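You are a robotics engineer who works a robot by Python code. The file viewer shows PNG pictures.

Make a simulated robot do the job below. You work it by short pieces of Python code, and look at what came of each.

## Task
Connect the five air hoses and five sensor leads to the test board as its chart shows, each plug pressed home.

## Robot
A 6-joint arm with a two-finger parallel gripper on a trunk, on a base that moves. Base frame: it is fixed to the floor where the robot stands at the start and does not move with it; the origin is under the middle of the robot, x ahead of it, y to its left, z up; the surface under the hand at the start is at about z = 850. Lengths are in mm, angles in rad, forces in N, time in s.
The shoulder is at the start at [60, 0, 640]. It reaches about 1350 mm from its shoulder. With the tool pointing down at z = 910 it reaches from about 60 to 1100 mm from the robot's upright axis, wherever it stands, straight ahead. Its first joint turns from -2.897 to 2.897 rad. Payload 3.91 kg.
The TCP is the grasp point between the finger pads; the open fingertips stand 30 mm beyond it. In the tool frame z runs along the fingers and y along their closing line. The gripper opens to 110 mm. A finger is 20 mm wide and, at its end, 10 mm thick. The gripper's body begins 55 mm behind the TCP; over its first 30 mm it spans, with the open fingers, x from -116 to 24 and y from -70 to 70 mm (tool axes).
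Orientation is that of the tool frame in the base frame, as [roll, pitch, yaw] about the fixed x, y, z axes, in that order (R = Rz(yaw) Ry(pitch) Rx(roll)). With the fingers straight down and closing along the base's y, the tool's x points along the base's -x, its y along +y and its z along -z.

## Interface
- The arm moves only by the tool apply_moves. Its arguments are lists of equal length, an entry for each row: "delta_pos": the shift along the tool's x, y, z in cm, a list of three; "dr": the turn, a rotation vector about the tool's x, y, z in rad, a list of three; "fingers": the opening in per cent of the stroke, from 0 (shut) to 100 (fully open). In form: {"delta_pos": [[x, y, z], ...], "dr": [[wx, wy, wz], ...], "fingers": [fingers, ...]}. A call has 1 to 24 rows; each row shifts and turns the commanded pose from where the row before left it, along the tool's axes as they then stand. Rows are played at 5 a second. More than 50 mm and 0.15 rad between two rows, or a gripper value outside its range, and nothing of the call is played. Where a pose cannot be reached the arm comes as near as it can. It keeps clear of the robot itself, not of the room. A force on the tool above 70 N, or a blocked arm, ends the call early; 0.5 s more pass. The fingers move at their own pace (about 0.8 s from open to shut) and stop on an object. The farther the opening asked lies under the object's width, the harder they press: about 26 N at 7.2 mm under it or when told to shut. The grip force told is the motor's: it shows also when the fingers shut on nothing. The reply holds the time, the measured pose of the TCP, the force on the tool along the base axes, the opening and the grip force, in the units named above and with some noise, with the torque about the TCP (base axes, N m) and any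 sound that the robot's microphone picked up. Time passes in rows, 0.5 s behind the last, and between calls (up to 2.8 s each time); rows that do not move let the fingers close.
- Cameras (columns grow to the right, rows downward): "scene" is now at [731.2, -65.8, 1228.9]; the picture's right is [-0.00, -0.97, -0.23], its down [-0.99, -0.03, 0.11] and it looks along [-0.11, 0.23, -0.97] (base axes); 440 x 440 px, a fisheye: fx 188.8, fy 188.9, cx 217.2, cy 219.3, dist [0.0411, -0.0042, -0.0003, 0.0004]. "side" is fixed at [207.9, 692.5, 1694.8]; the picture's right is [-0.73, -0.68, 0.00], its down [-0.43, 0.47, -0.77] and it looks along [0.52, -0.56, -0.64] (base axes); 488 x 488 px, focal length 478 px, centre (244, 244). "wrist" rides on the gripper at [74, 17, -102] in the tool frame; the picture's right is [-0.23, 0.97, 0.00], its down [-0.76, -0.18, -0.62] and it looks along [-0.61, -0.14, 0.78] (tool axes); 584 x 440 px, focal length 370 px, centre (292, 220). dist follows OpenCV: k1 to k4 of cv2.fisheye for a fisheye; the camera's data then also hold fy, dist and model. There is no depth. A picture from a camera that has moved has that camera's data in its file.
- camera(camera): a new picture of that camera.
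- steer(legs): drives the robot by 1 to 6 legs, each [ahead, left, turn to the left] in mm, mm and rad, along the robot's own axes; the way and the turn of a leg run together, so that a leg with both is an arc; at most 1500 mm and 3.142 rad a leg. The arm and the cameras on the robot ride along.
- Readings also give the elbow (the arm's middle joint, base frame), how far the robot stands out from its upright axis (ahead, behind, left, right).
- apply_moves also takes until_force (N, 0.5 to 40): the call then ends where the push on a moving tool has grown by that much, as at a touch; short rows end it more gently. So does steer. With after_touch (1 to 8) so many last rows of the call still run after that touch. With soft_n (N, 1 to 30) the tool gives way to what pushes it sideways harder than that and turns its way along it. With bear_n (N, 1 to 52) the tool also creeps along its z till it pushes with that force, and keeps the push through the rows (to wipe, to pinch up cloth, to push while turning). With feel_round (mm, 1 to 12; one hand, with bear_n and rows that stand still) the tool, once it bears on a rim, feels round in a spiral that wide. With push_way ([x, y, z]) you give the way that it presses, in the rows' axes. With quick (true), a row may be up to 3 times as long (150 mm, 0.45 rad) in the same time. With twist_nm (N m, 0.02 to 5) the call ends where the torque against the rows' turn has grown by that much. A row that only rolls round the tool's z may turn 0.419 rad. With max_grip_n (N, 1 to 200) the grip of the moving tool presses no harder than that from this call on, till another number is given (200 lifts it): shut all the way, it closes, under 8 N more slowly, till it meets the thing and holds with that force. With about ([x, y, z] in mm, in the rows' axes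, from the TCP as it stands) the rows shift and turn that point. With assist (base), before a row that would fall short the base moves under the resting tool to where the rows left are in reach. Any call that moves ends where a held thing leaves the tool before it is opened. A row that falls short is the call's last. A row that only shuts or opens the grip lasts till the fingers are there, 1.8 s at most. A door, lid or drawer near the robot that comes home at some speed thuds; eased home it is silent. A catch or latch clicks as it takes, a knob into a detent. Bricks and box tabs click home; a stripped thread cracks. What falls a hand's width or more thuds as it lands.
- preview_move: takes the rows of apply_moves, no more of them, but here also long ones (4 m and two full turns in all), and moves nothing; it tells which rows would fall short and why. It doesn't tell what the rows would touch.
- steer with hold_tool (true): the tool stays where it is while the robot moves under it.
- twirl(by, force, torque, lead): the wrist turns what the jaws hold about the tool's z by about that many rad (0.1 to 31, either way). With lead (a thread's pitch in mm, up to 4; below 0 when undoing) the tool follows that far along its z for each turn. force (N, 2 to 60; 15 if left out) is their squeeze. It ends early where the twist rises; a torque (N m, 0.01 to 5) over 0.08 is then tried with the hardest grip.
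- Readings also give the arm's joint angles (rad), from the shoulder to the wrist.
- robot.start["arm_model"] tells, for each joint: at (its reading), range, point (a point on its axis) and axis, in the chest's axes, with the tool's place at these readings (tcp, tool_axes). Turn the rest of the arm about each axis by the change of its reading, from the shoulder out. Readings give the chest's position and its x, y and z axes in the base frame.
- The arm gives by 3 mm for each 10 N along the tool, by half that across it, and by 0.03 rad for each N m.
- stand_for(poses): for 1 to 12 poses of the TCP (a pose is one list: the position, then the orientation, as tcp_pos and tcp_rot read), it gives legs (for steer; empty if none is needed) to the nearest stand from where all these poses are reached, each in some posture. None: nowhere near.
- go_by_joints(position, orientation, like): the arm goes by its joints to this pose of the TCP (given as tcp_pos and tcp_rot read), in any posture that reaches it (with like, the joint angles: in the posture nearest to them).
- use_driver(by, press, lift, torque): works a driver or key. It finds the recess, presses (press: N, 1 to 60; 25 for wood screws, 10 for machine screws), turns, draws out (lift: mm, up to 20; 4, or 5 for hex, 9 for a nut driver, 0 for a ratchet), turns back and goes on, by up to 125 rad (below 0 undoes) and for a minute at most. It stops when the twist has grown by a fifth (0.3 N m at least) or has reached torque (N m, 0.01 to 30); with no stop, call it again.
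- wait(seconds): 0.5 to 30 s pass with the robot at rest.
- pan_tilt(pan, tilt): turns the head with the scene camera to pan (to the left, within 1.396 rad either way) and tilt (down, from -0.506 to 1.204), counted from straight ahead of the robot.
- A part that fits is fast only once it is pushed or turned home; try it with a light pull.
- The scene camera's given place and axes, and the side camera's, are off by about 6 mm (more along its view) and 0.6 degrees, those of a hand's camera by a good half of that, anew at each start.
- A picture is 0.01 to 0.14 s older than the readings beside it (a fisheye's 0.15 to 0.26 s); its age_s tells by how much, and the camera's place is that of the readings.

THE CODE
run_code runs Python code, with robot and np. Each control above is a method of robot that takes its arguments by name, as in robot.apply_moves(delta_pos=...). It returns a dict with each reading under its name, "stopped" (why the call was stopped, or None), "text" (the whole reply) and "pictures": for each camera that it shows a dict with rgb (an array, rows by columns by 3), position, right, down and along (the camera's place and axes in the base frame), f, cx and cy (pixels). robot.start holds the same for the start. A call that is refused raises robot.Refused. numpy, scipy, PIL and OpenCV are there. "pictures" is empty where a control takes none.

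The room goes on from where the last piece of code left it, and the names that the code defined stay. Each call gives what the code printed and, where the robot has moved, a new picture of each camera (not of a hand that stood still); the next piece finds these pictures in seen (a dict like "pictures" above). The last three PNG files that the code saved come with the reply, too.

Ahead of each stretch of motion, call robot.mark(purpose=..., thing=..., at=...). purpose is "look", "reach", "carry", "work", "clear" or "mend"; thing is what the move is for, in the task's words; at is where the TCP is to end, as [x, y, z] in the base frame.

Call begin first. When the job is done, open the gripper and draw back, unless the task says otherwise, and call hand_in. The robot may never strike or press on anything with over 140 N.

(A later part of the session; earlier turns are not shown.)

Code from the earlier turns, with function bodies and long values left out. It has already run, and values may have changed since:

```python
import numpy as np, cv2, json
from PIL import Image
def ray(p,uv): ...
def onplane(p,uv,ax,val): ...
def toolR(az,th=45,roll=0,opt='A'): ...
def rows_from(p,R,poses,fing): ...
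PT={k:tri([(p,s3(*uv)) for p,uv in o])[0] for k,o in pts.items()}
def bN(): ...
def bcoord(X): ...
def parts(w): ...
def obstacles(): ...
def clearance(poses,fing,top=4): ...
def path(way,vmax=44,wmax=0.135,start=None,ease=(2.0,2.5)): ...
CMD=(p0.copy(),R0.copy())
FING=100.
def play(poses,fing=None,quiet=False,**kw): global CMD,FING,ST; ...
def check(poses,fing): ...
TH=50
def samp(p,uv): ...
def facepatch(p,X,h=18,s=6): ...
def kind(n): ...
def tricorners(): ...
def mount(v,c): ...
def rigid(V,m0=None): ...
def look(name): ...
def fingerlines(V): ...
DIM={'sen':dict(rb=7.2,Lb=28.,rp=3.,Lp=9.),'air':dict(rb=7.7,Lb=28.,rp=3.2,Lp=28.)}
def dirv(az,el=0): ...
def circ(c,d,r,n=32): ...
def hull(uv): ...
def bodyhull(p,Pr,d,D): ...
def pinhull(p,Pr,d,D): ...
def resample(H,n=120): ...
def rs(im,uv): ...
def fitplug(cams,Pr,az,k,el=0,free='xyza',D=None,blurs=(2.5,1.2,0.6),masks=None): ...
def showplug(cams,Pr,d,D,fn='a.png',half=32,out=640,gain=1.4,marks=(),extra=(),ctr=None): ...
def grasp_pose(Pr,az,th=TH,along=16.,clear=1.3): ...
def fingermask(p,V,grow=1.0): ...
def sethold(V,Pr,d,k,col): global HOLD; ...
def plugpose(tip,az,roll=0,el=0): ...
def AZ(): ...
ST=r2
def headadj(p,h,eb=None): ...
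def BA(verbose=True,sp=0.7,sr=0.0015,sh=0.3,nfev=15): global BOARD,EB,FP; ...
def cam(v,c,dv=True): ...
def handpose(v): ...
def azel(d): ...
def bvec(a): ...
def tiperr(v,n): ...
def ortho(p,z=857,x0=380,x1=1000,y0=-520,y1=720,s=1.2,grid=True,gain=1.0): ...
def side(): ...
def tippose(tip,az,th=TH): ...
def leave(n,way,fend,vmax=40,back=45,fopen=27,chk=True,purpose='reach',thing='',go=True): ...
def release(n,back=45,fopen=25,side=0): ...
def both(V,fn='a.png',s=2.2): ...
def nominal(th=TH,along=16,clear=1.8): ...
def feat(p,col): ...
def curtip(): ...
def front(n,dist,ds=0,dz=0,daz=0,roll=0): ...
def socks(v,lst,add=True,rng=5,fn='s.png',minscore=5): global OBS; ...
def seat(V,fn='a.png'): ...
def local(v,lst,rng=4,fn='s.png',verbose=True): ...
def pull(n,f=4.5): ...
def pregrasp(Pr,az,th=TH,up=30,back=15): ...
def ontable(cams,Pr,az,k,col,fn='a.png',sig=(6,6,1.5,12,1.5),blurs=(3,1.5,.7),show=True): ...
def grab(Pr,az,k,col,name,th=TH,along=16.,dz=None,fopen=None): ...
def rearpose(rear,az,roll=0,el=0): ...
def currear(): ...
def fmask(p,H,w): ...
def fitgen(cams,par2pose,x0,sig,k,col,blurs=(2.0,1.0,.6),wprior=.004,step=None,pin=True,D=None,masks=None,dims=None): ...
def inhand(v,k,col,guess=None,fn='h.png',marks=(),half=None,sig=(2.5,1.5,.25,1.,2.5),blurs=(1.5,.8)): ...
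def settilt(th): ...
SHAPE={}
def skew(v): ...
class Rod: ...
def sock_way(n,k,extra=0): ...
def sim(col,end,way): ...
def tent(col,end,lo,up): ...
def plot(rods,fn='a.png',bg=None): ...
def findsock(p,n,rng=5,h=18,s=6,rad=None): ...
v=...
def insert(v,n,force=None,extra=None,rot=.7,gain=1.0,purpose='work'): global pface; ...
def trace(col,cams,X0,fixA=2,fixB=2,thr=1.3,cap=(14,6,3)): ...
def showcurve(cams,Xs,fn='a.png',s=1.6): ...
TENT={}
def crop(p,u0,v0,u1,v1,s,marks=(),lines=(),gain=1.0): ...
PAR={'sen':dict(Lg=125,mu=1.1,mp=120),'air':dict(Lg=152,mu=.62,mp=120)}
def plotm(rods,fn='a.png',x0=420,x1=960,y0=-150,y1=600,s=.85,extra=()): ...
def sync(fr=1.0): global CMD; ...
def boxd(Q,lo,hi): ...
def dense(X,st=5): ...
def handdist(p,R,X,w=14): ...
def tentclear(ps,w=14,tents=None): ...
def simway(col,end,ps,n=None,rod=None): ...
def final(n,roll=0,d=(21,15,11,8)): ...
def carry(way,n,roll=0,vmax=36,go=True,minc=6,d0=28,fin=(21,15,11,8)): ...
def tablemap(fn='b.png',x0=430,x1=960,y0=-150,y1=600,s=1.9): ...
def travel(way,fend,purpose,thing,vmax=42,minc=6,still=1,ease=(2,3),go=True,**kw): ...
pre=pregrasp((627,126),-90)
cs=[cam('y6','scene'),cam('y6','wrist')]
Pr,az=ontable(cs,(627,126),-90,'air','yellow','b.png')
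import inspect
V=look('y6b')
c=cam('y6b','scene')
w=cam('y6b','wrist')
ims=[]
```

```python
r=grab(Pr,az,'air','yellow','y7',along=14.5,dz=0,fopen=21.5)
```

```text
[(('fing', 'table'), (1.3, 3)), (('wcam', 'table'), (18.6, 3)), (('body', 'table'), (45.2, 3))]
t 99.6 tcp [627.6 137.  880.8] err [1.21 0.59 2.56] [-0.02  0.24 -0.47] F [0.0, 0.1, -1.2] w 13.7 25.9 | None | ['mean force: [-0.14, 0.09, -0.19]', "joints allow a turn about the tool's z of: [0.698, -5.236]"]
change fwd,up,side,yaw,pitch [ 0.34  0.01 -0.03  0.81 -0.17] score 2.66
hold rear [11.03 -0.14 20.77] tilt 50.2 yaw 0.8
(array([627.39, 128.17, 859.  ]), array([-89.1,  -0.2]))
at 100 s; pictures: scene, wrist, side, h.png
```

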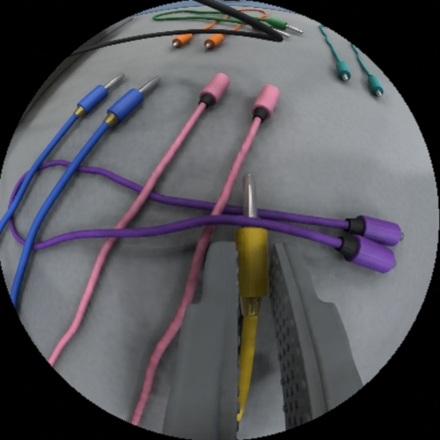

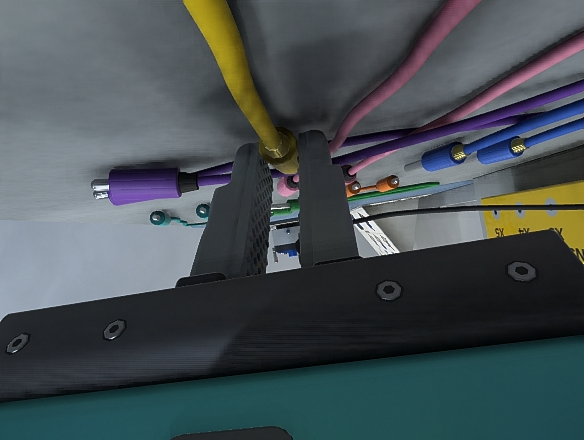

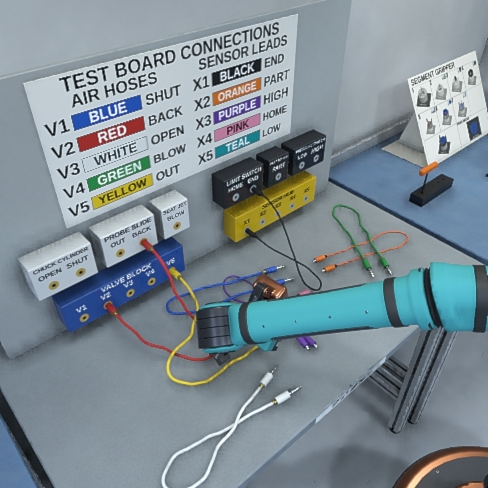

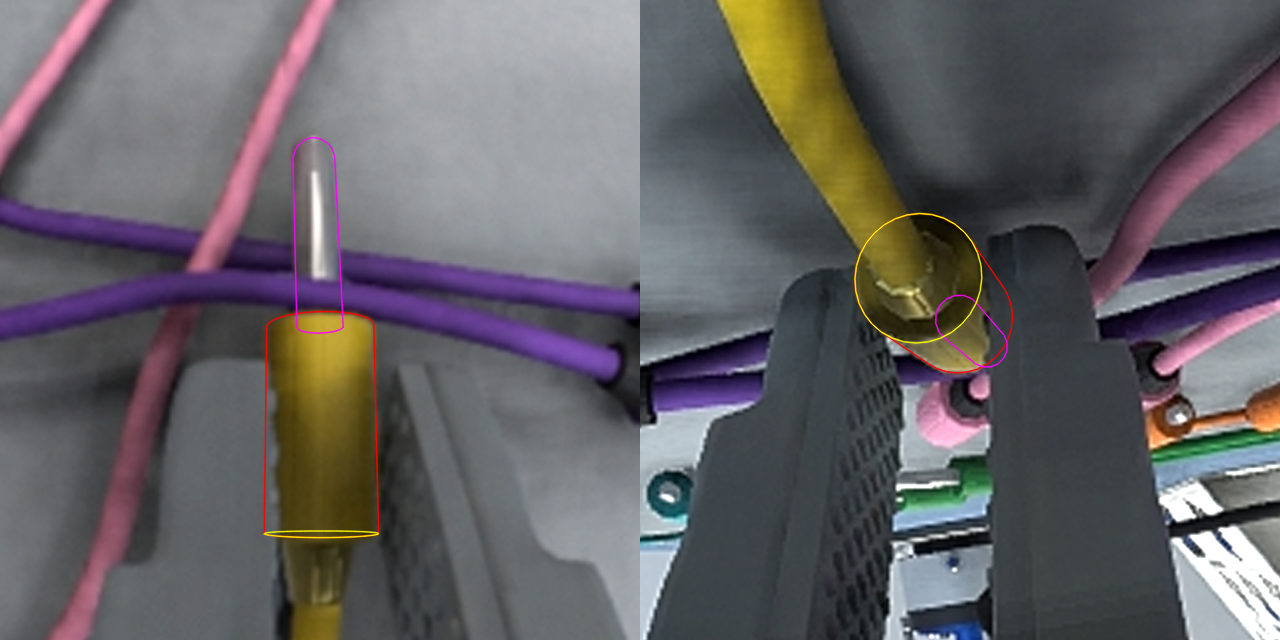

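```python
c=currear(); print(c,AZ(),PT['OUT'],PT['V5'])
way=[rearpose(c+[0,18,2.5],-89),rearpose(c+[0,36,9],-88),rearpose([628,185,905],-80),rearpose([645,240,990],-52),front('OUT',95,ds=-6,dz=6,daz=-12)]
ps=carry(way,'OUT',go=False)
for p,R in ps: print((p+R@HOLD['r']).round(0),(p+R@HOLD['tip']).round(0))
print(TENT['red'].round(0)[::3])
```

```text
[627.39 128.17 859.  ] -6.340406115128833 [ 909.78  303.08 1029.54] [897.13 188.74 909.58]
18 rows [(('fing', 'table'), (5.5, 0)), (('wcam', 'table'), (22.5, 0)), (('fing', 'BACK'), (31.8, 17))] every row is in reach
red -4c 2b 31b . . . . . . . . . . 34f 33f 32f 31f 31f
[627. 142. 861.] [628.  85. 861.]
[627. 167. 871.] [630. 110. 871.]
[628. 183. 901.] [637. 127. 901.]
[630. 199. 929.] [646. 144. 929.]
[634. 212. 954.] [657. 160. 954.]
[639. 226. 975.] [669. 177. 975.]
[646. 242. 991.] [681. 197. 991.]
[ 660.  263. 1006.] [ 702.  223. 1006.]
[ 684.  286. 1018.] [ 729.  252. 1018.]
[ 711.  307. 1028.] [ 760.  279. 1028.]
[ 742.  322. 1034.] [ 795.  300. 1034.]
[ 776.  325. 1035.] [ 831.  310. 1035.]
[ 809.  318. 1032.] [ 866.  309. 1032.]
[ 825.  312. 1030.] [ 882.  306. 1030.]
[ 832.  312. 1030.] [ 889.  305. 1030.]
[ 838.  311. 1030.] [ 895.  305. 1030.]
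[ 842.  311. 1030.] [ 899.  304. 1030.]
[ 845.  310. 1030.] [ 902.  304. 1030.]
[[ 888.  359.  910.]
 [ 836.  357.  899.]
 [ 773.  343.  882.]
 [ 709.  328.  886.]
 [ 660.  287.  878.]
 [ 685.  242.  904.]
 [ 745.  248.  934.]
 [ 793.  255.  981.]
 [ 846.  254. 1023.]]
at 100 s; pictures: scene, wrist, side
```

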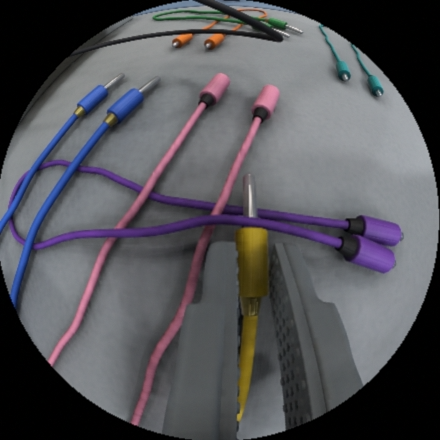

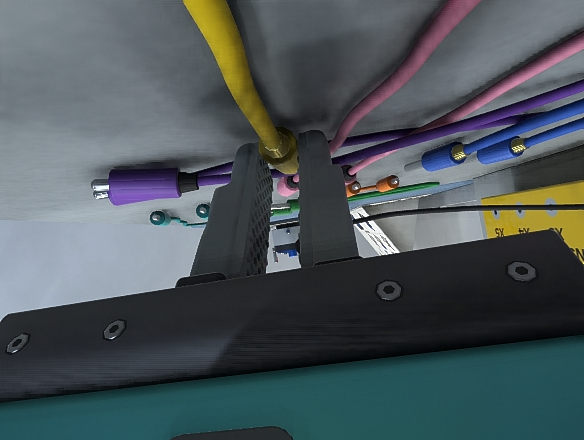

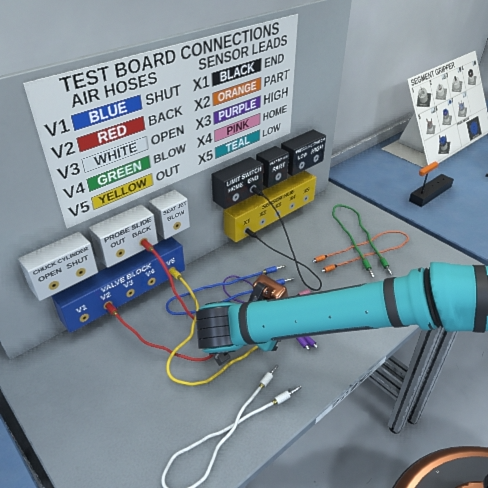

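```python
way=[rearpose(c+[-3,17,3],-84),rearpose(c+[-5,35,10],-78),rearpose([624,185,905],-70),rearpose([648,240,990],-48),front('OUT',95,ds=-6,dz=6,daz=-10)]
r=carry(way,'OUT')
v='y8'; V=look(v)
local(v,[('scene','OUT'),('scene','SHUT'),('wrist','SHUT'),('wrist','OUT')])
print(inhand(v,'air','yellow',marks=[PT['OUT']],half=48)); print(tiperr(v,'OUT'))
```

```text
18 rows [(('fing', 'table'), (5.3, 0)), (('wcam', 'table'), (22.3, 0)), (('fing', 'BACK'), (31.8, 17))] every row is in reach
red 1c 4b 25b . . . . . . . . . . 34f 33f 32f 31f 31f
Traceback (most recent call last):
  File "code73", line 2, in <module>
    r=carry(way,'OUT')
  File "code64", line 6, in carry
    assert 'every row' in pv and c[0][1][0]>=minc
           ^^^^^^^^^^^^^^^^^^^^^^^^^^^^^^^^^^^^^^
AssertionError
at 100 s; pictures: scene, wrist, side
```

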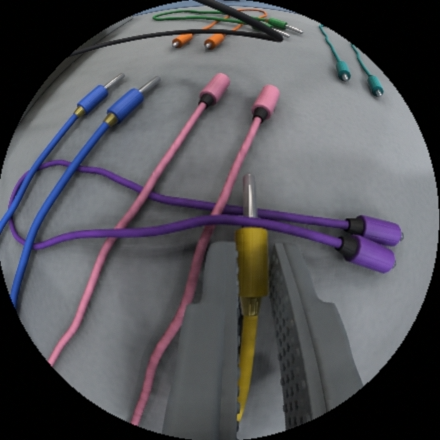

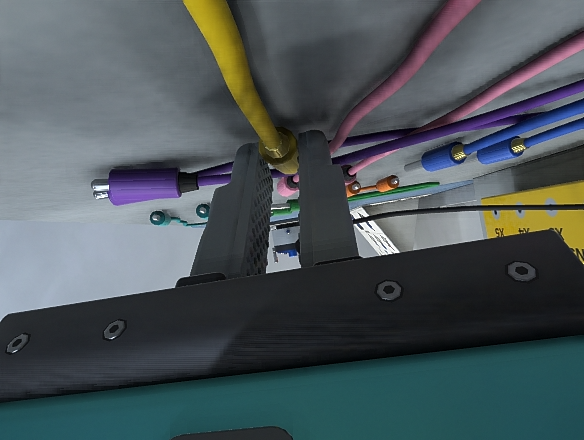

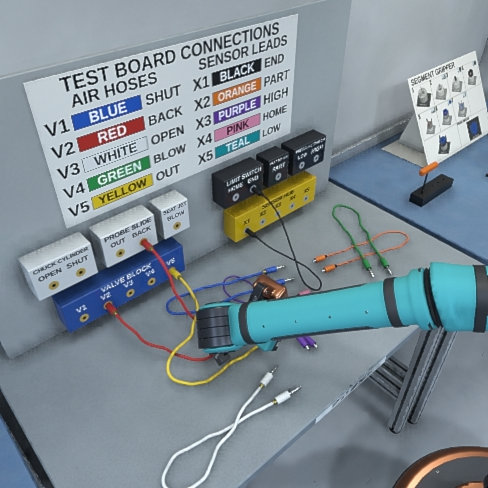

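```python
r=carry(way,'OUT',minc=4)
v='y8'; V=look(v)
local(v,[('scene','OUT'),('scene','SHUT'),('wrist','SHUT'),('wrist','OUT')])
print(inhand(v,'air','yellow',marks=[PT['OUT']],half=48)); print(tiperr(v,'OUT'))
```

```text
18 rows [(('fing', 'table'), (5.3, 0)), (('wcam', 'table'), (22.3, 0)), (('fing', 'BACK'), (31.8, 17))] every row is in reach
red 1c 4b 25b . . . . . . . . . . 34f 33f 32f 31f 31f
t 103.7 tcp [ 836.4  311.4 1050.9] err [ 0.02 -0.1  -0.42] [-0.01  0.1   0.28] F [-0.7, -0.4, 0.3] w 13.7 26.0 | None | ["joints allow a turn about the tool's z of: [1.92, -3.84]", 'heard: thud']
local y8 [('s', 'OUT'), ('s', 'SHUT'), ('w', 'SHUT')] dv [-0.79  0.31 -0.49] [ 0.01  0.   -0.01] dh [-0.01 -0.15 -0.  ] res px [0.1, 0.1, 0.0, -0.1, 0.1, -0.0]
change fwd,up,side,yaw,pitch [-0.42 -0.07  0.15  0.37  0.48] score 2.98
hold rear [11.41  0.09 20.54] tilt 49.7 yaw 0.4
(array([ 843.98,  310.79, 1028.48]), array([-6.5,  0.4]))
[-9.25  0.22 -0.68]
at 104 s; pictures: scene, wrist, side, s.png, h.png
```

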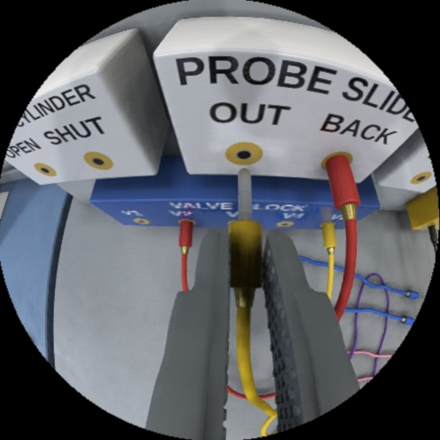

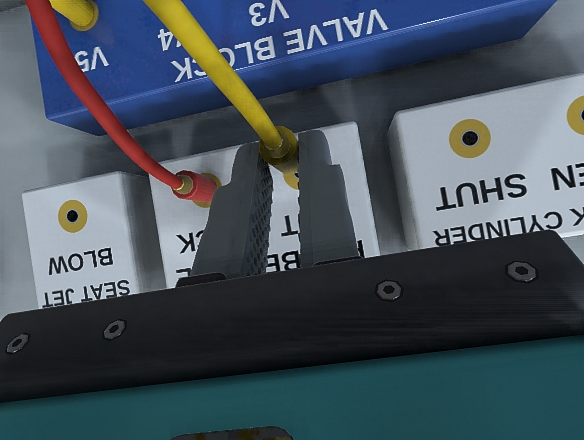

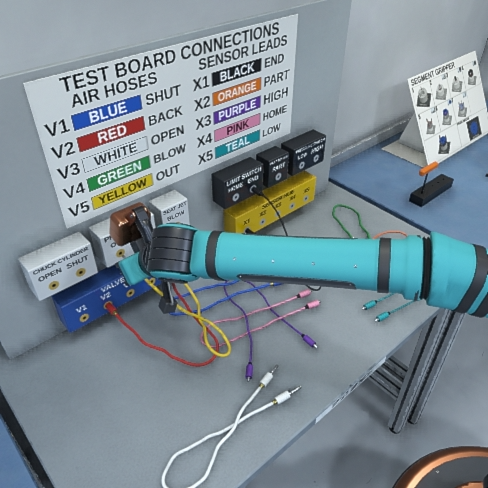

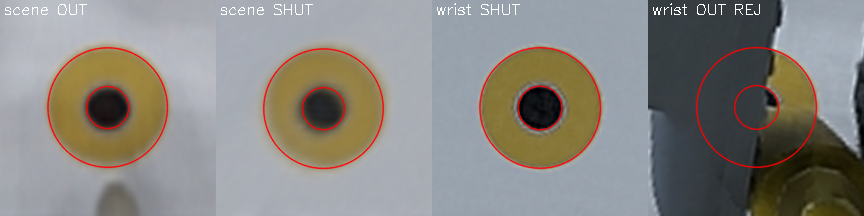

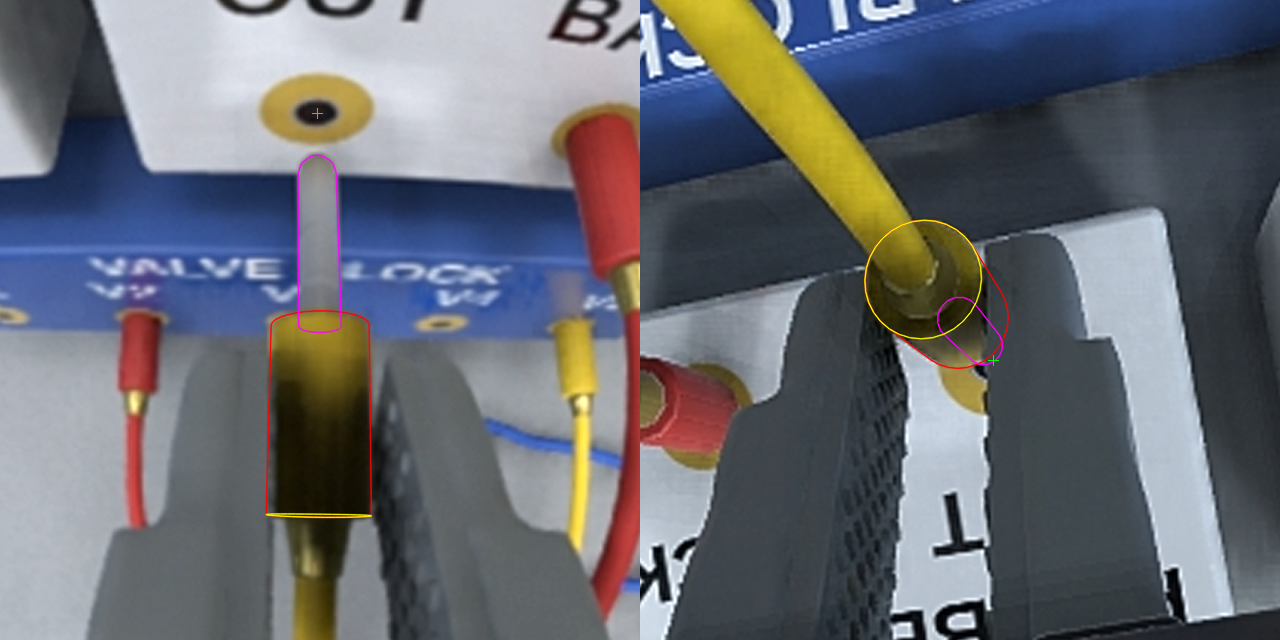

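```python
r,dep=insert(v,'OUT')
if 'snap' in r['text']: pull('OUT',6)
seat(look('y9')); tablemap()
```

```text
err [-9.25  0.22 -0.68] turn [0.03 0.26 0.13] 14 rows
t 107.0 tcp [ 875.2  307.1 1051.8] err [-5.74  1.01 -0.08] [-0.13  0.15  0.27] F [-12.7, 3.1, -1.0] w 13.7 26.1 | None | ["joints allow a turn about the tool's z of: [2.094, -3.84]", 'heard: snap']
depth [29.69  0.37 -0.08] of 29.5
t 108.4 tcp [ 874.9  307.  1051.4] err [ 5.07 -0.7  -0.4 ] [ 0.01 -0.58  0.03] F [-0.1, 2.5, 2.1] w 13.7 25.7 | None | ["joints allow a turn about the tool's z of: [2.094, -3.84]"]
pull: moved [-0.29 -0.13 -0.4 ] force along n -13.0 -> -0.4
at 108 s; pictures: scene, wrist, side, a.png, b.png
```

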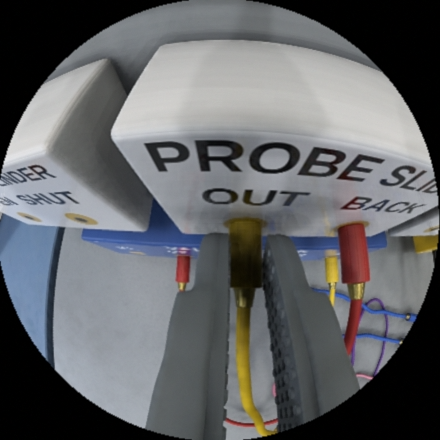

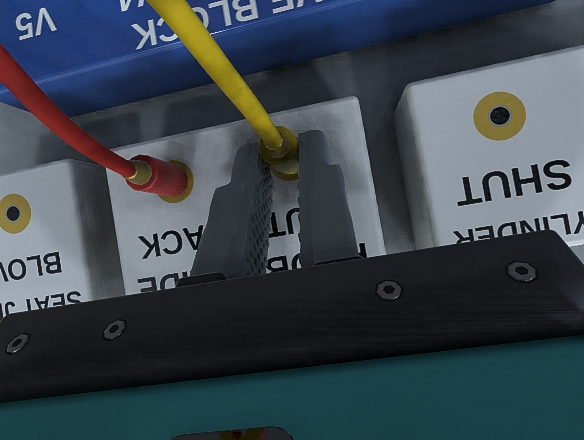

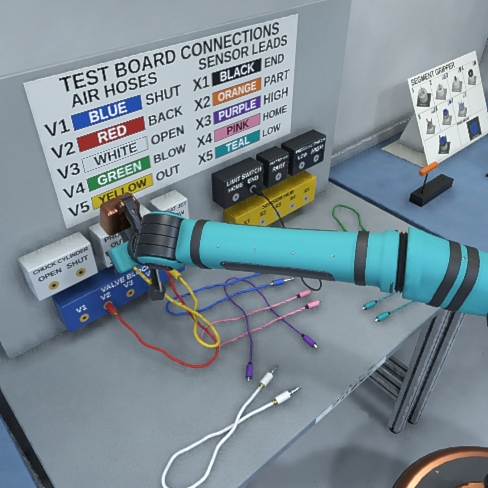

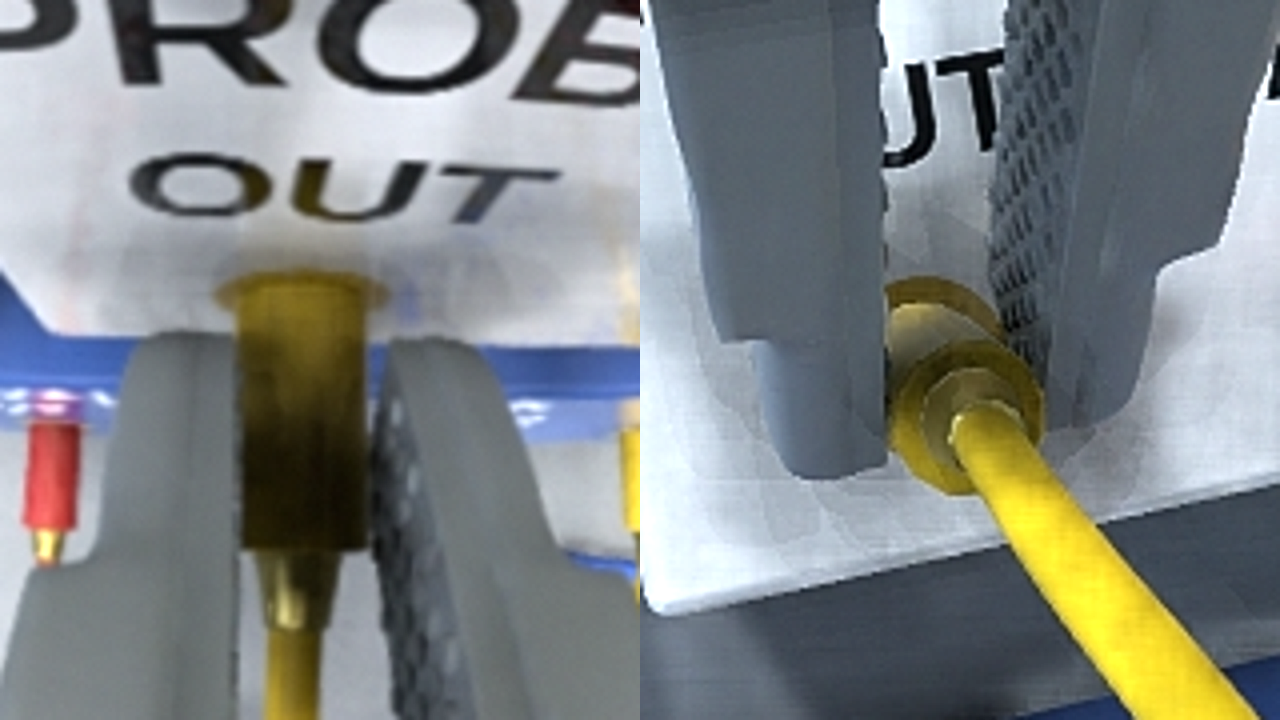

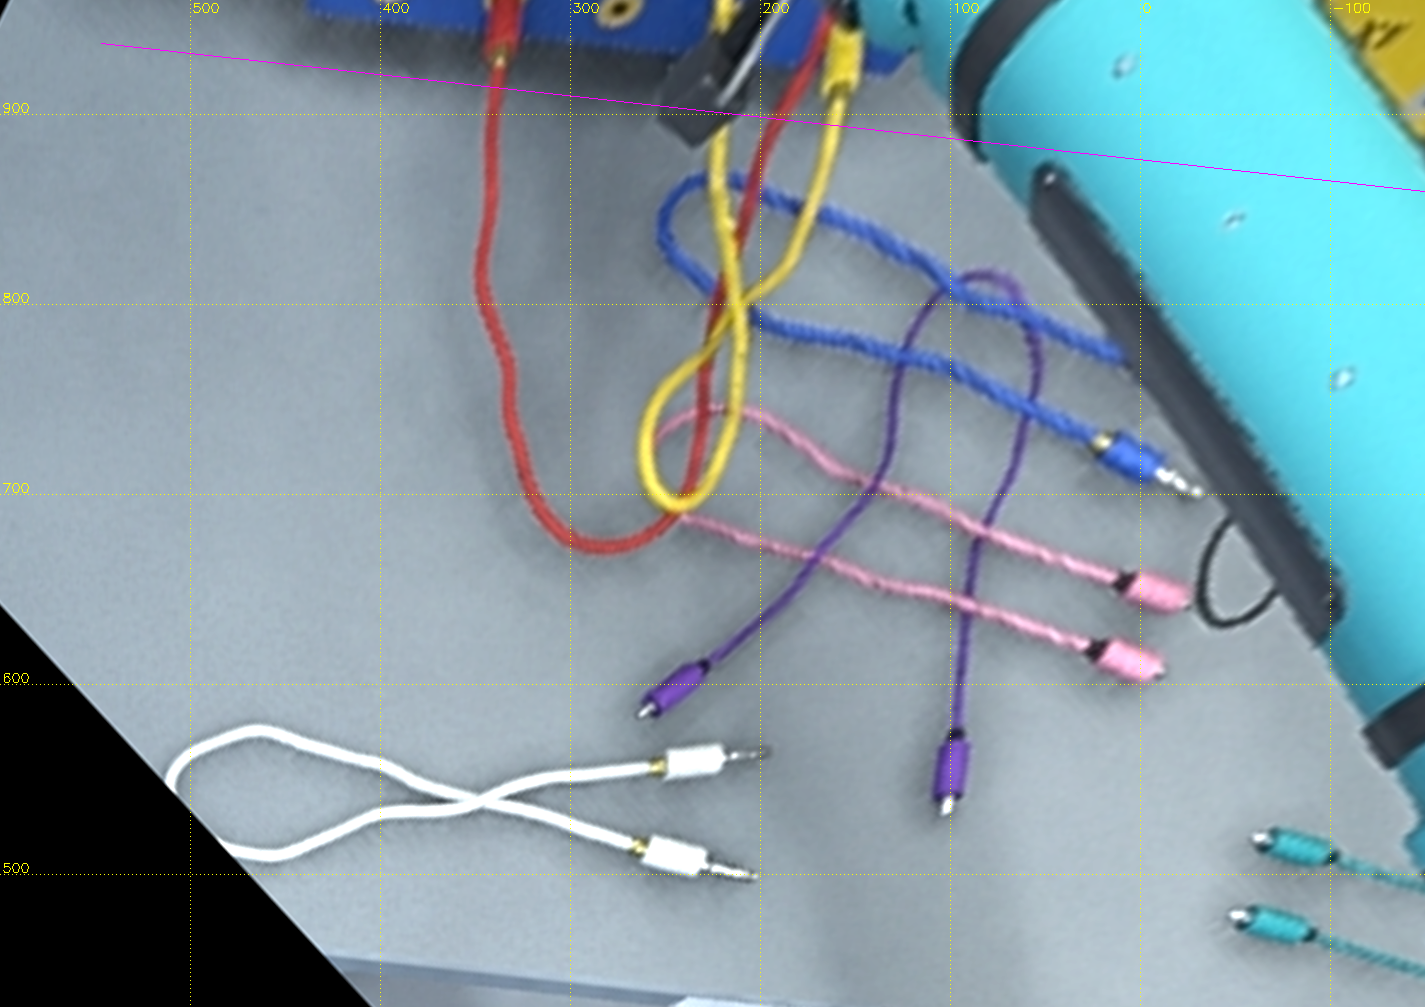

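```python
pS,RS=CMD; p0=np.array(ST['tcp_pos'])
robot.mark(purpose='work',thing='light pull on the plug in OUT',at=p0.tolist())
r=play([(pS-a*bN(),RS) for a in (0.8,1.6,2.2)],0,until_force=5)
print('moved',(bcoord(r['tcp_pos'])-bcoord(p0))[0],np.array(r['ft_force'])@bN())
```

```text
t 109.6 tcp [ 875.   307.2 1051.5] err [ 7.35 -0.74 -0.3 ] [-0.   -0.35 -0.13] F [1.2, -0.4, -1.0] w 13.7 26.6 | stopped in row 3: the force on the tool changed by as much as was asked; the commanded pose now lies on the row's line, as far along as the tool got | ["joints allow a turn about the tool's z of: [2.094, -3.84]", "stopped in row 3: the force on the tool changed by as much as was asked; the commanded pose now lies on the row's line, as far along as the tool got"]
moved [0.08 0.21 0.1 ] 1.2368340836469558
at 110 s; pictures: scene, wrist, side
```

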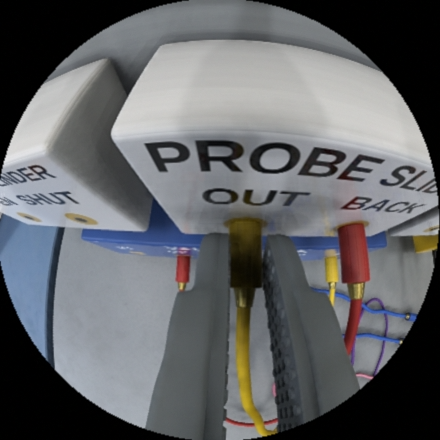

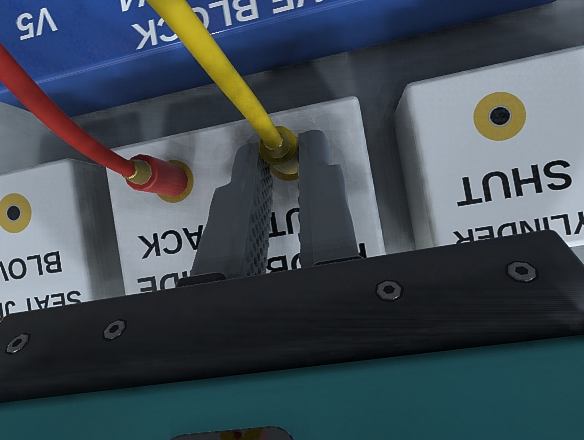

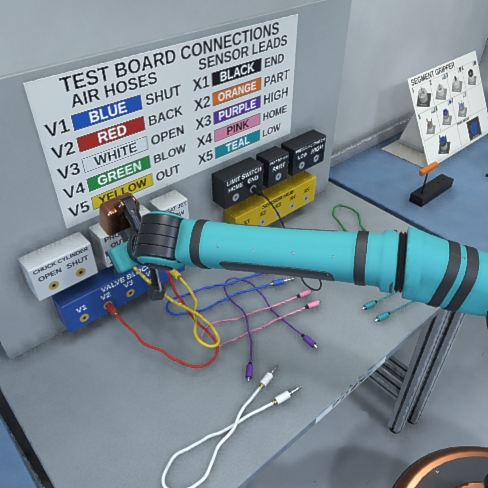

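```python
def pull(n,f=5.):
    pre=0 if ST['stopped'] else max(0,(CMD[0]-np.array(ST['tcp_pos']))@bN())
    sync(); pS,RS=CMD; F0=np.array(ST['ft_force'])@bN()
    robot.mark(purpose='work',thing=f'light pull on the plug in {n}',at=(pS-1*bN()).tolist())
    al=([pre*.5,pre] if pre>1.5 else [])+[pre+a for a in (1,2,3,3.8,4.6,5.4)]
    r=play([(pS-a*bN(),RS) for a in al],0,until_force=f)
    print('pull: moved',(bcoord(r['tcp_pos'])-bcoord(pS))[0],'force along n',round(F0,1),'->',(np.array(r['ft_force'])@bN()).round(1)); return r
print(PAR, {k:np.shape(v) for k,v in SHAPE.items()}, {k:np.shape(v) for k,v in TENT.items()})
V=look('y10')
Image.fromarray(crop(side(),60,220,280,400,6)).save('a.png')
```

```text
{'sen': {'Lg': 125, 'mu': 1.1, 'mp': 120}, 'air': {'Lg': 152, 'mu': 0.62, 'mp': 120}} {'black': (13, 3), 'red': (14, 3), 'yellow': (14, 3), 'white': (14, 3), 'blue': (14, 3), 'pink': (13, 3), 'purple': (13, 3), 'green': (13, 3), 'orange': (13, 3), 'teal': (13, 3)} {'red': (26, 3), 'black': (25, 3)}
at 110 s; pictures: a.png
```

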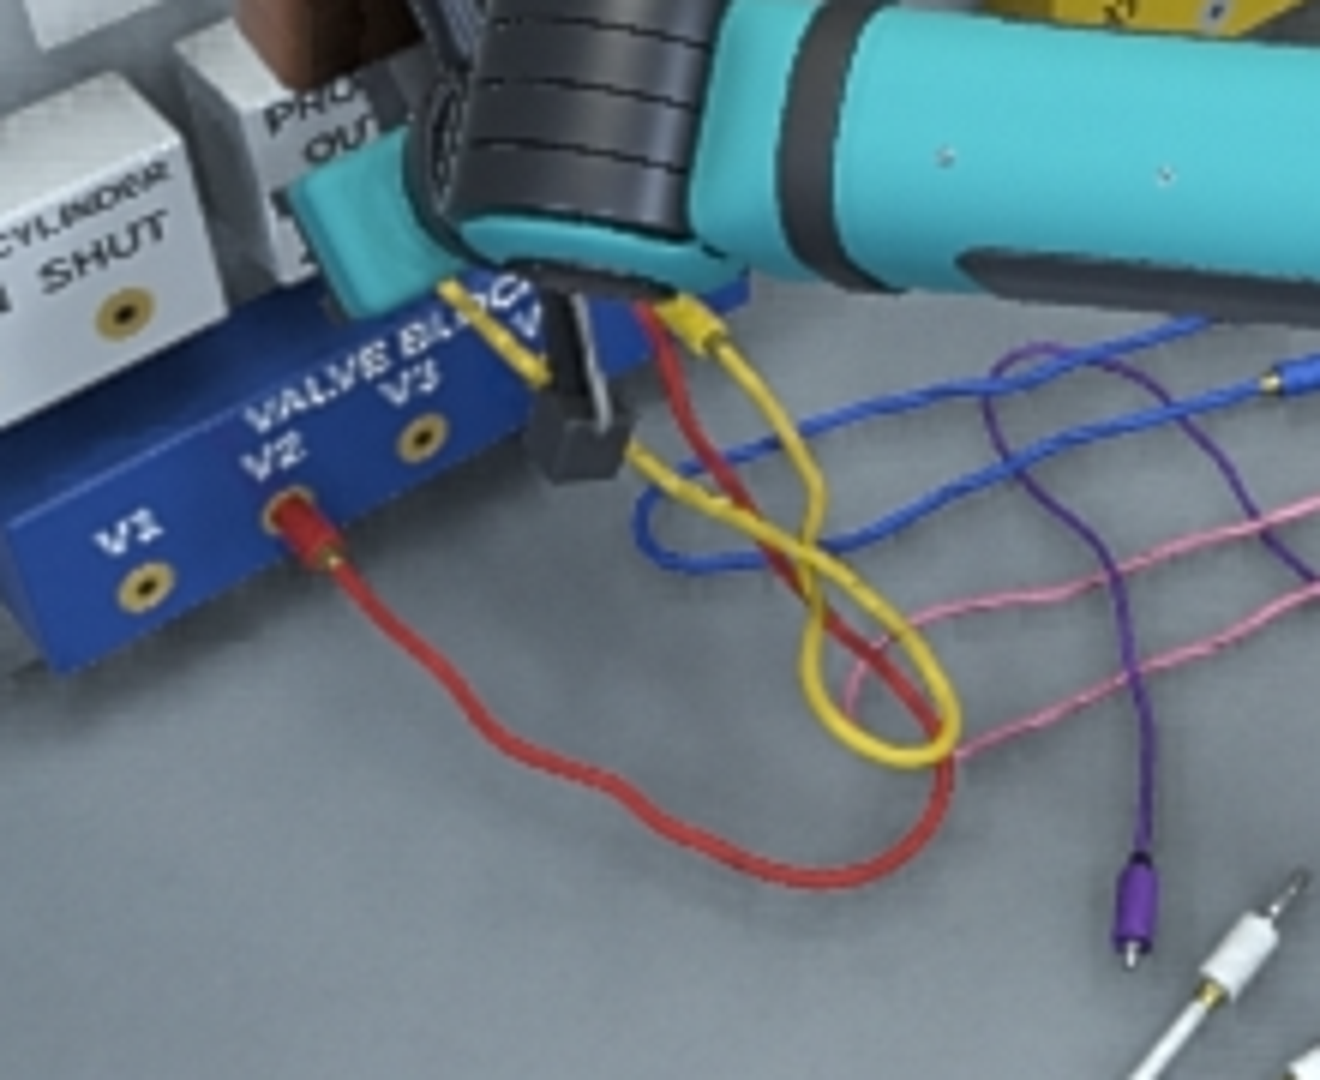

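```python
import contextlib,io
@contextlib.contextmanager
def whatif(Pxy,az,k,col,th=TH):
    global CMD,HOLD,FING
    sv=(CMD,HOLD,FING)
    try:
        r_,d_=nominal(th,15); HOLD=dict(r=r_,d=d_,k=k,col=col); HOLD['tip']=r_+d_*(DIM[k]['Lb']+DIM[k]['Lp'])
        CMD=grasp_pose(np.array([Pxy[0],Pxy[1],857.]),az,th,15); FING=0; yield
    finally: CMD,HOLD,FING=sv
# first guess of the yellow loop from the side picture with assumed heights
sd=side()
px=[(440,290),(540,380),(630,455),(720,505),(810,550),(890,615),(945,690),(945,750),(895,765),(830,725),(805,660),(818,590),(815,500),(780,420),(720,345)]
zz=[1029,1022,1010,1000,990,980,970,960,952,945,940,936,922,912,910]
Y=np.array([onplane(sd,np.array([60+u/6,220+v_/6]),z) for (u,v_),z in zip(px,zz)]).reshape(-1,3); print(Y.round(0))
print(SHAPE['white'].round(0))
```

```text
Traceback (most recent call last):
  File "code78", line 14, in <module>
    Y=np.array([onplane(sd,np.array([60+u/6,220+v_/6]),z) for (u,v_),z in zip(px,zz)]).reshape(-1,3); print(Y.round(0))
                ~~~~~~~^^^^^^^^^^^^^^^^^^^^^^^^^^^^^^^^^^
TypeError: onplane() missing 1 required positional argument: 'val'
at 110 s; pictures: none, as the robot has not moved
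```

```python
def onz(p,uv,z):
    d=np.array(ray(p,np.array(uv,float))).reshape(-1,3)[-1]; o=np.array(p['position']); return o+d*(z-o[2])/d[2]
Y=np.array([onz(sd,[60+u/6,220+v_/6],z) for (u,v_),z in zip(px,zz)]); print(Y.round(0))
print(SHAPE['white'].round(0))
```

```text
[[ 852.  313. 1029.]
 [ 800.  314. 1022.]
 [ 762.  309. 1010.]
 [ 732.  298. 1000.]
 [ 704.  286.  990.]
 [ 672.  282.  980.]
 [ 644.  286.  970.]
 [ 633.  297.  960.]
 [ 645.  308.  952.]
 [ 676.  307.  945.]
 [ 705.  292.  940.]
 [ 727.  266.  936.]
 [ 769.  230.  922.]
 [ 816.  205.  912.]
 [ 864.  192.  910.]]
[[559. 248. 854.]
 [551. 314. 854.]
 [537. 355. 854.]
 [532. 400. 854.]
 [511. 454. 854.]
 [518. 491. 854.]
 [547. 509. 854.]
 [569. 493. 854.]
 [577. 463. 854.]
 [565. 425. 854.]
 [557. 392. 854.]
 [546. 372. 854.]
 [536. 322. 854.]
 [515. 258. 854.]]
at 110 s; pictures: none, as the robot has not moved
```

```python
TENT['yellow']=np.r_[[PT['OUT']-28*bN()],Y[1:-1],[PT['V5']-28*bN()]]
rods=[]
for end,(P0,a0) in enumerate([((557,248),-83),((514,259),-109)]):
  for alt in range(3):
    with whatif(P0,a0,'air','white'):
        c=currear()
        if alt==0: way=[rearpose(c+[3,8,40],a0+4),rearpose([600,360,935],-45,-15),rearpose([700,400,935],-28,-35),front('V3',85,ds=35,dz=14,daz=-12,roll=-40)]
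        if alt==1: way=[rearpose(c+[3,8,50],a0+4),rearpose([600,400,990],-60,-10),rearpose([710,450,970],-45,-30),front('V3',70,ds=55,dz=25,daz=-25,roll=-40)]
        if alt==2: way=[rearpose(c+[3,8,40],a0+10),rearpose([570,340,930],-30,-15),rearpose([680,390,935],-10,-35),front('V3',85,ds=35,dz=14,daz=-4,roll=-40)]
        ps=carry(way,'V3',roll=-40,go=False); rods.append(simway('white',end,ps,'V3'))
plotm(rods)
```

```text
20 rows [(('fing', 'table'), (14.6, 0)), (('fing', 'V2'), (25.8, 19)), (('wcam', 'table'), (32.2, 0))] every row is in reach
red . . . . . . . . . . . 38p 22p 12f 13f 20f 19f 19f 19f 19f
yellow 13b 14b 39b 39f 34f 19p 11p 22p 39p . . . . 38b 7b -3b -3b -3b -3b -3b
22 rows [(('fing', 'table'), (15.3, 0)), (('fing', 'V2'), (25.8, 21)), (('wcam', 'table'), (32.8, 0))] every row is in reach
red . . . . . . . . . . . . . 25p 14p 1f 13f 20f 19f 19f 19f 19f
yellow 12b 14b . 36f 34p 25p . . . . . . . . . 32b 7b -3b -3b -3b -3b -3b
22 rows [(('fing', 'table'), (14.9, 0)), (('fing', 'V2'), (25.8, 21)), (('wcam', 'table'), (32.5, 0))] every row is in reach
red . . . . . . . . . . . . . . 24p 14f 14f 20f 19f 19f 19f 19f
yellow 14b 18b 35b . . . 32p 24p 22p 32p . . . . . 30b 4b -3b -3b -3b -3b -3b
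23 rows [(('fing', 'table'), (14.9, 0)), (('fing', 'V2'), (25.8, 22)), (('wcam', 'table'), (32.3, 0))] every row is in reach
red . . . . . . . . . . . . . . 39p 23p 12f 13f 20f 19f 19f 19f 19f
yellow 29b 32b 36b . . . . . 23p 12p 18p 34p . . . . 39b 7b -3b -3b -3b -3b -3b
23 rows [(('fing', 'table'), (15.4, 0)), (('fing', 'V2'), (25.8, 22)), (('wcam', 'table'), (32.8, 0))] every row is in reach
red . . . . . . . . . . . . . . 26p 14p 1f 13f 20f 19f 19f 19f 19f
yellow 29b 31b . . . . . . . . . . . . . . 32b 7b -3b -3b -3b -3b -3b
25 rows [(('fing', 'table'), (15.1, 0)), (('fing', 'V2'), (25.8, 24)), (('wcam', 'table'), (32.6, 0))] every row is in reach
red . . . . . . . . . . . . . . . . . 24p 14f 14f 20f 19f 19f 19f 19f
yellow 31b 37b . . . . . . . 39p 27p 20p 27p . . . . . 30b 4b -3b -3b -3b -3b -3b
0 white loose [549.72 292.94 853.4 ] -165
1 white loose [548.89 331.64 853.4 ] -173
2 white loose [553.68 267.09 853.4 ] -159
3 white loose [573.93 236.61 853.41] -131
4 white loose [562.9  276.51 853.41] -140
5 white loose [610.15 198.68 853.41] -117
at 110 s; pictures: scene, wrist, side, a.png
```

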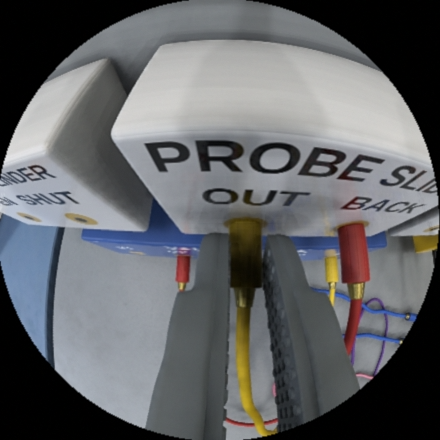

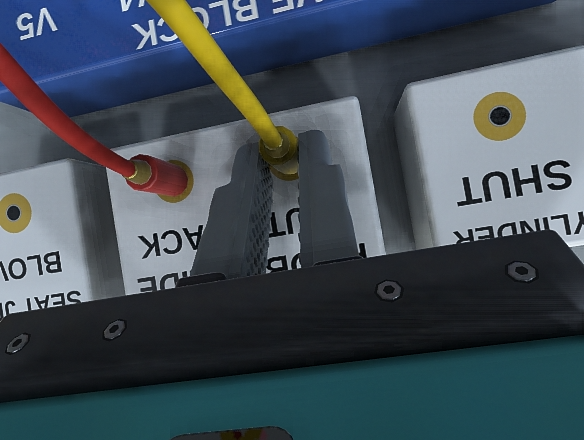

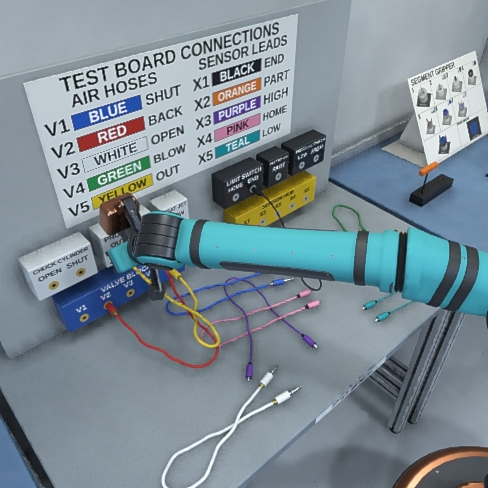

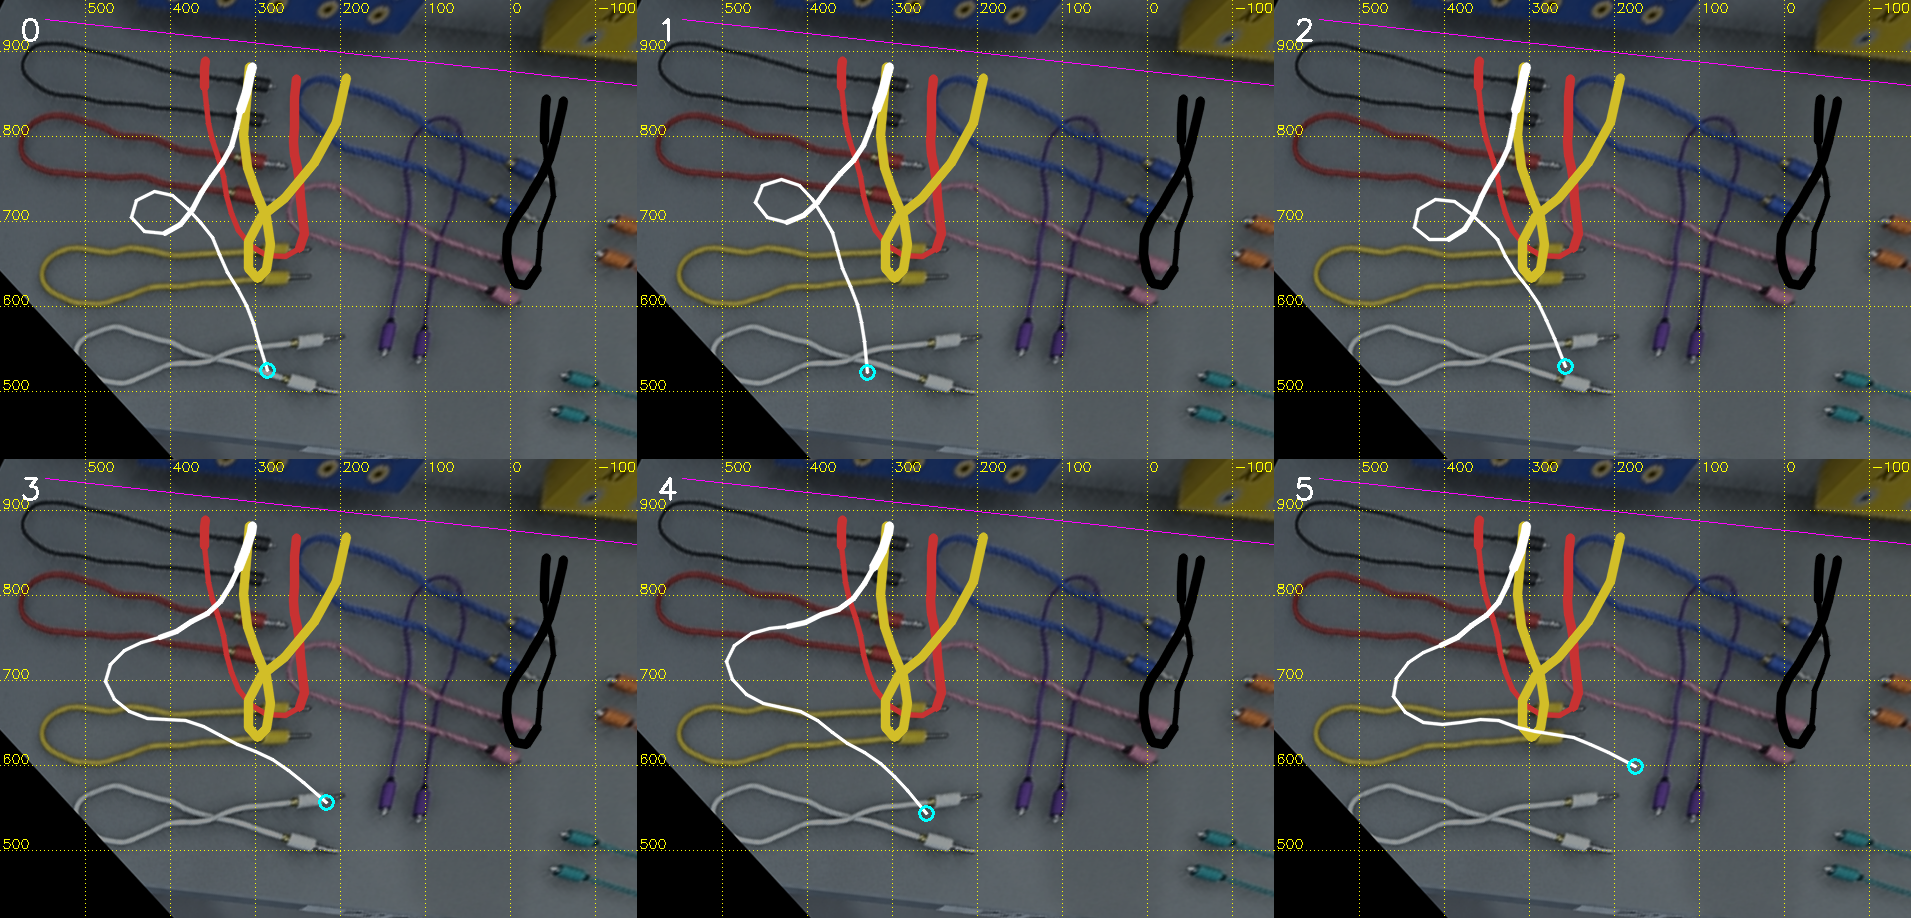

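```python
tablemap('b.png',380,1000,-520,760,1.3)
print(ST['text'])
print([(j['range']) for j in robot.start['arm_model']['joints']] if 'joints' in robot.start['arm_model'] else robot.start['arm_model'])
```

```text
time_s: 109.6
tcp_pos: [875.0, 307.2, 1051.5]
tcp_rot: [-3.138, 0.873, 3.029]
ft_force: [1.2, -0.4, -1.0]
moment: [-0.03, 0.03, 0.03]
grip_width: 13.7
finger_force: 26.6
joint angles: [-0.461, 0.23, 0.0, 1.459, -0.646, 0.771, 0.887]
elbow: [223.0, 80.0, 1207.4]
joints allow a turn about the tool's z of: [2.094, -3.84]
robot x, y, heading: [0.8, 1.6, 0.001]
stands out: [905.0, 305.0, 400.0, 305.0]
chest position: [62.7, 1.4, 639.3]
chest axes: [[1.0, 0.0, -0.004], [0.0, 1.0, -0.0014], [0.004, 0.0014, 1.0]]
head pan, tilt: [0.058, 0.539]
stopped in row 3: the force on the tool changed by as much as was asked; the commanded pose now lies on the row's line, as far along as the tool got
{'at': [0.15394, 0.01012, 0.0, 1.33116, 0.00017, 1.79839, -0.15376], 'range': [[-2.86234, 2.86234], [-1.46608, 2.05949], [0.0, 0.0], [0.03491, 2.56563], [-2.86234, 2.86234], [-2.00713, 2.00713], [-3.00197, 3.00197]], 'point': [[-1.5, 0.2, -149.3], [-1.9, 0.2, 0.7], [-0.6, 0.0, 178.5], [48.0, -7.6, 593.1], [205.9, -32.1, 678.5], [563.7, -87.6, 764.2], [564.0, -87.7, 694.2]], 'axis': [[0.003, -0.0003, -1.0], [0.1532, 0.9882, 0.0001], [0.0, 0.0, 0.0], [0.1532, 0.9882, 0.0001], [0.9616, -0.1492, 0.2304], [0.1532, 0.9882, 0.0004], [0.0049, -0.0004, -1.0]], 'slides': [False, False, False, False, False, False, False], 'tcp': [564.7, -87.7, 559.2], 'tool_axes': [[-1.0, 0.0001, -0.0049], [0.0001, 1.0, -0.0004], [0.0049, -0.0004, -1.0]]}
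at 110 s; pictures: b.png
```

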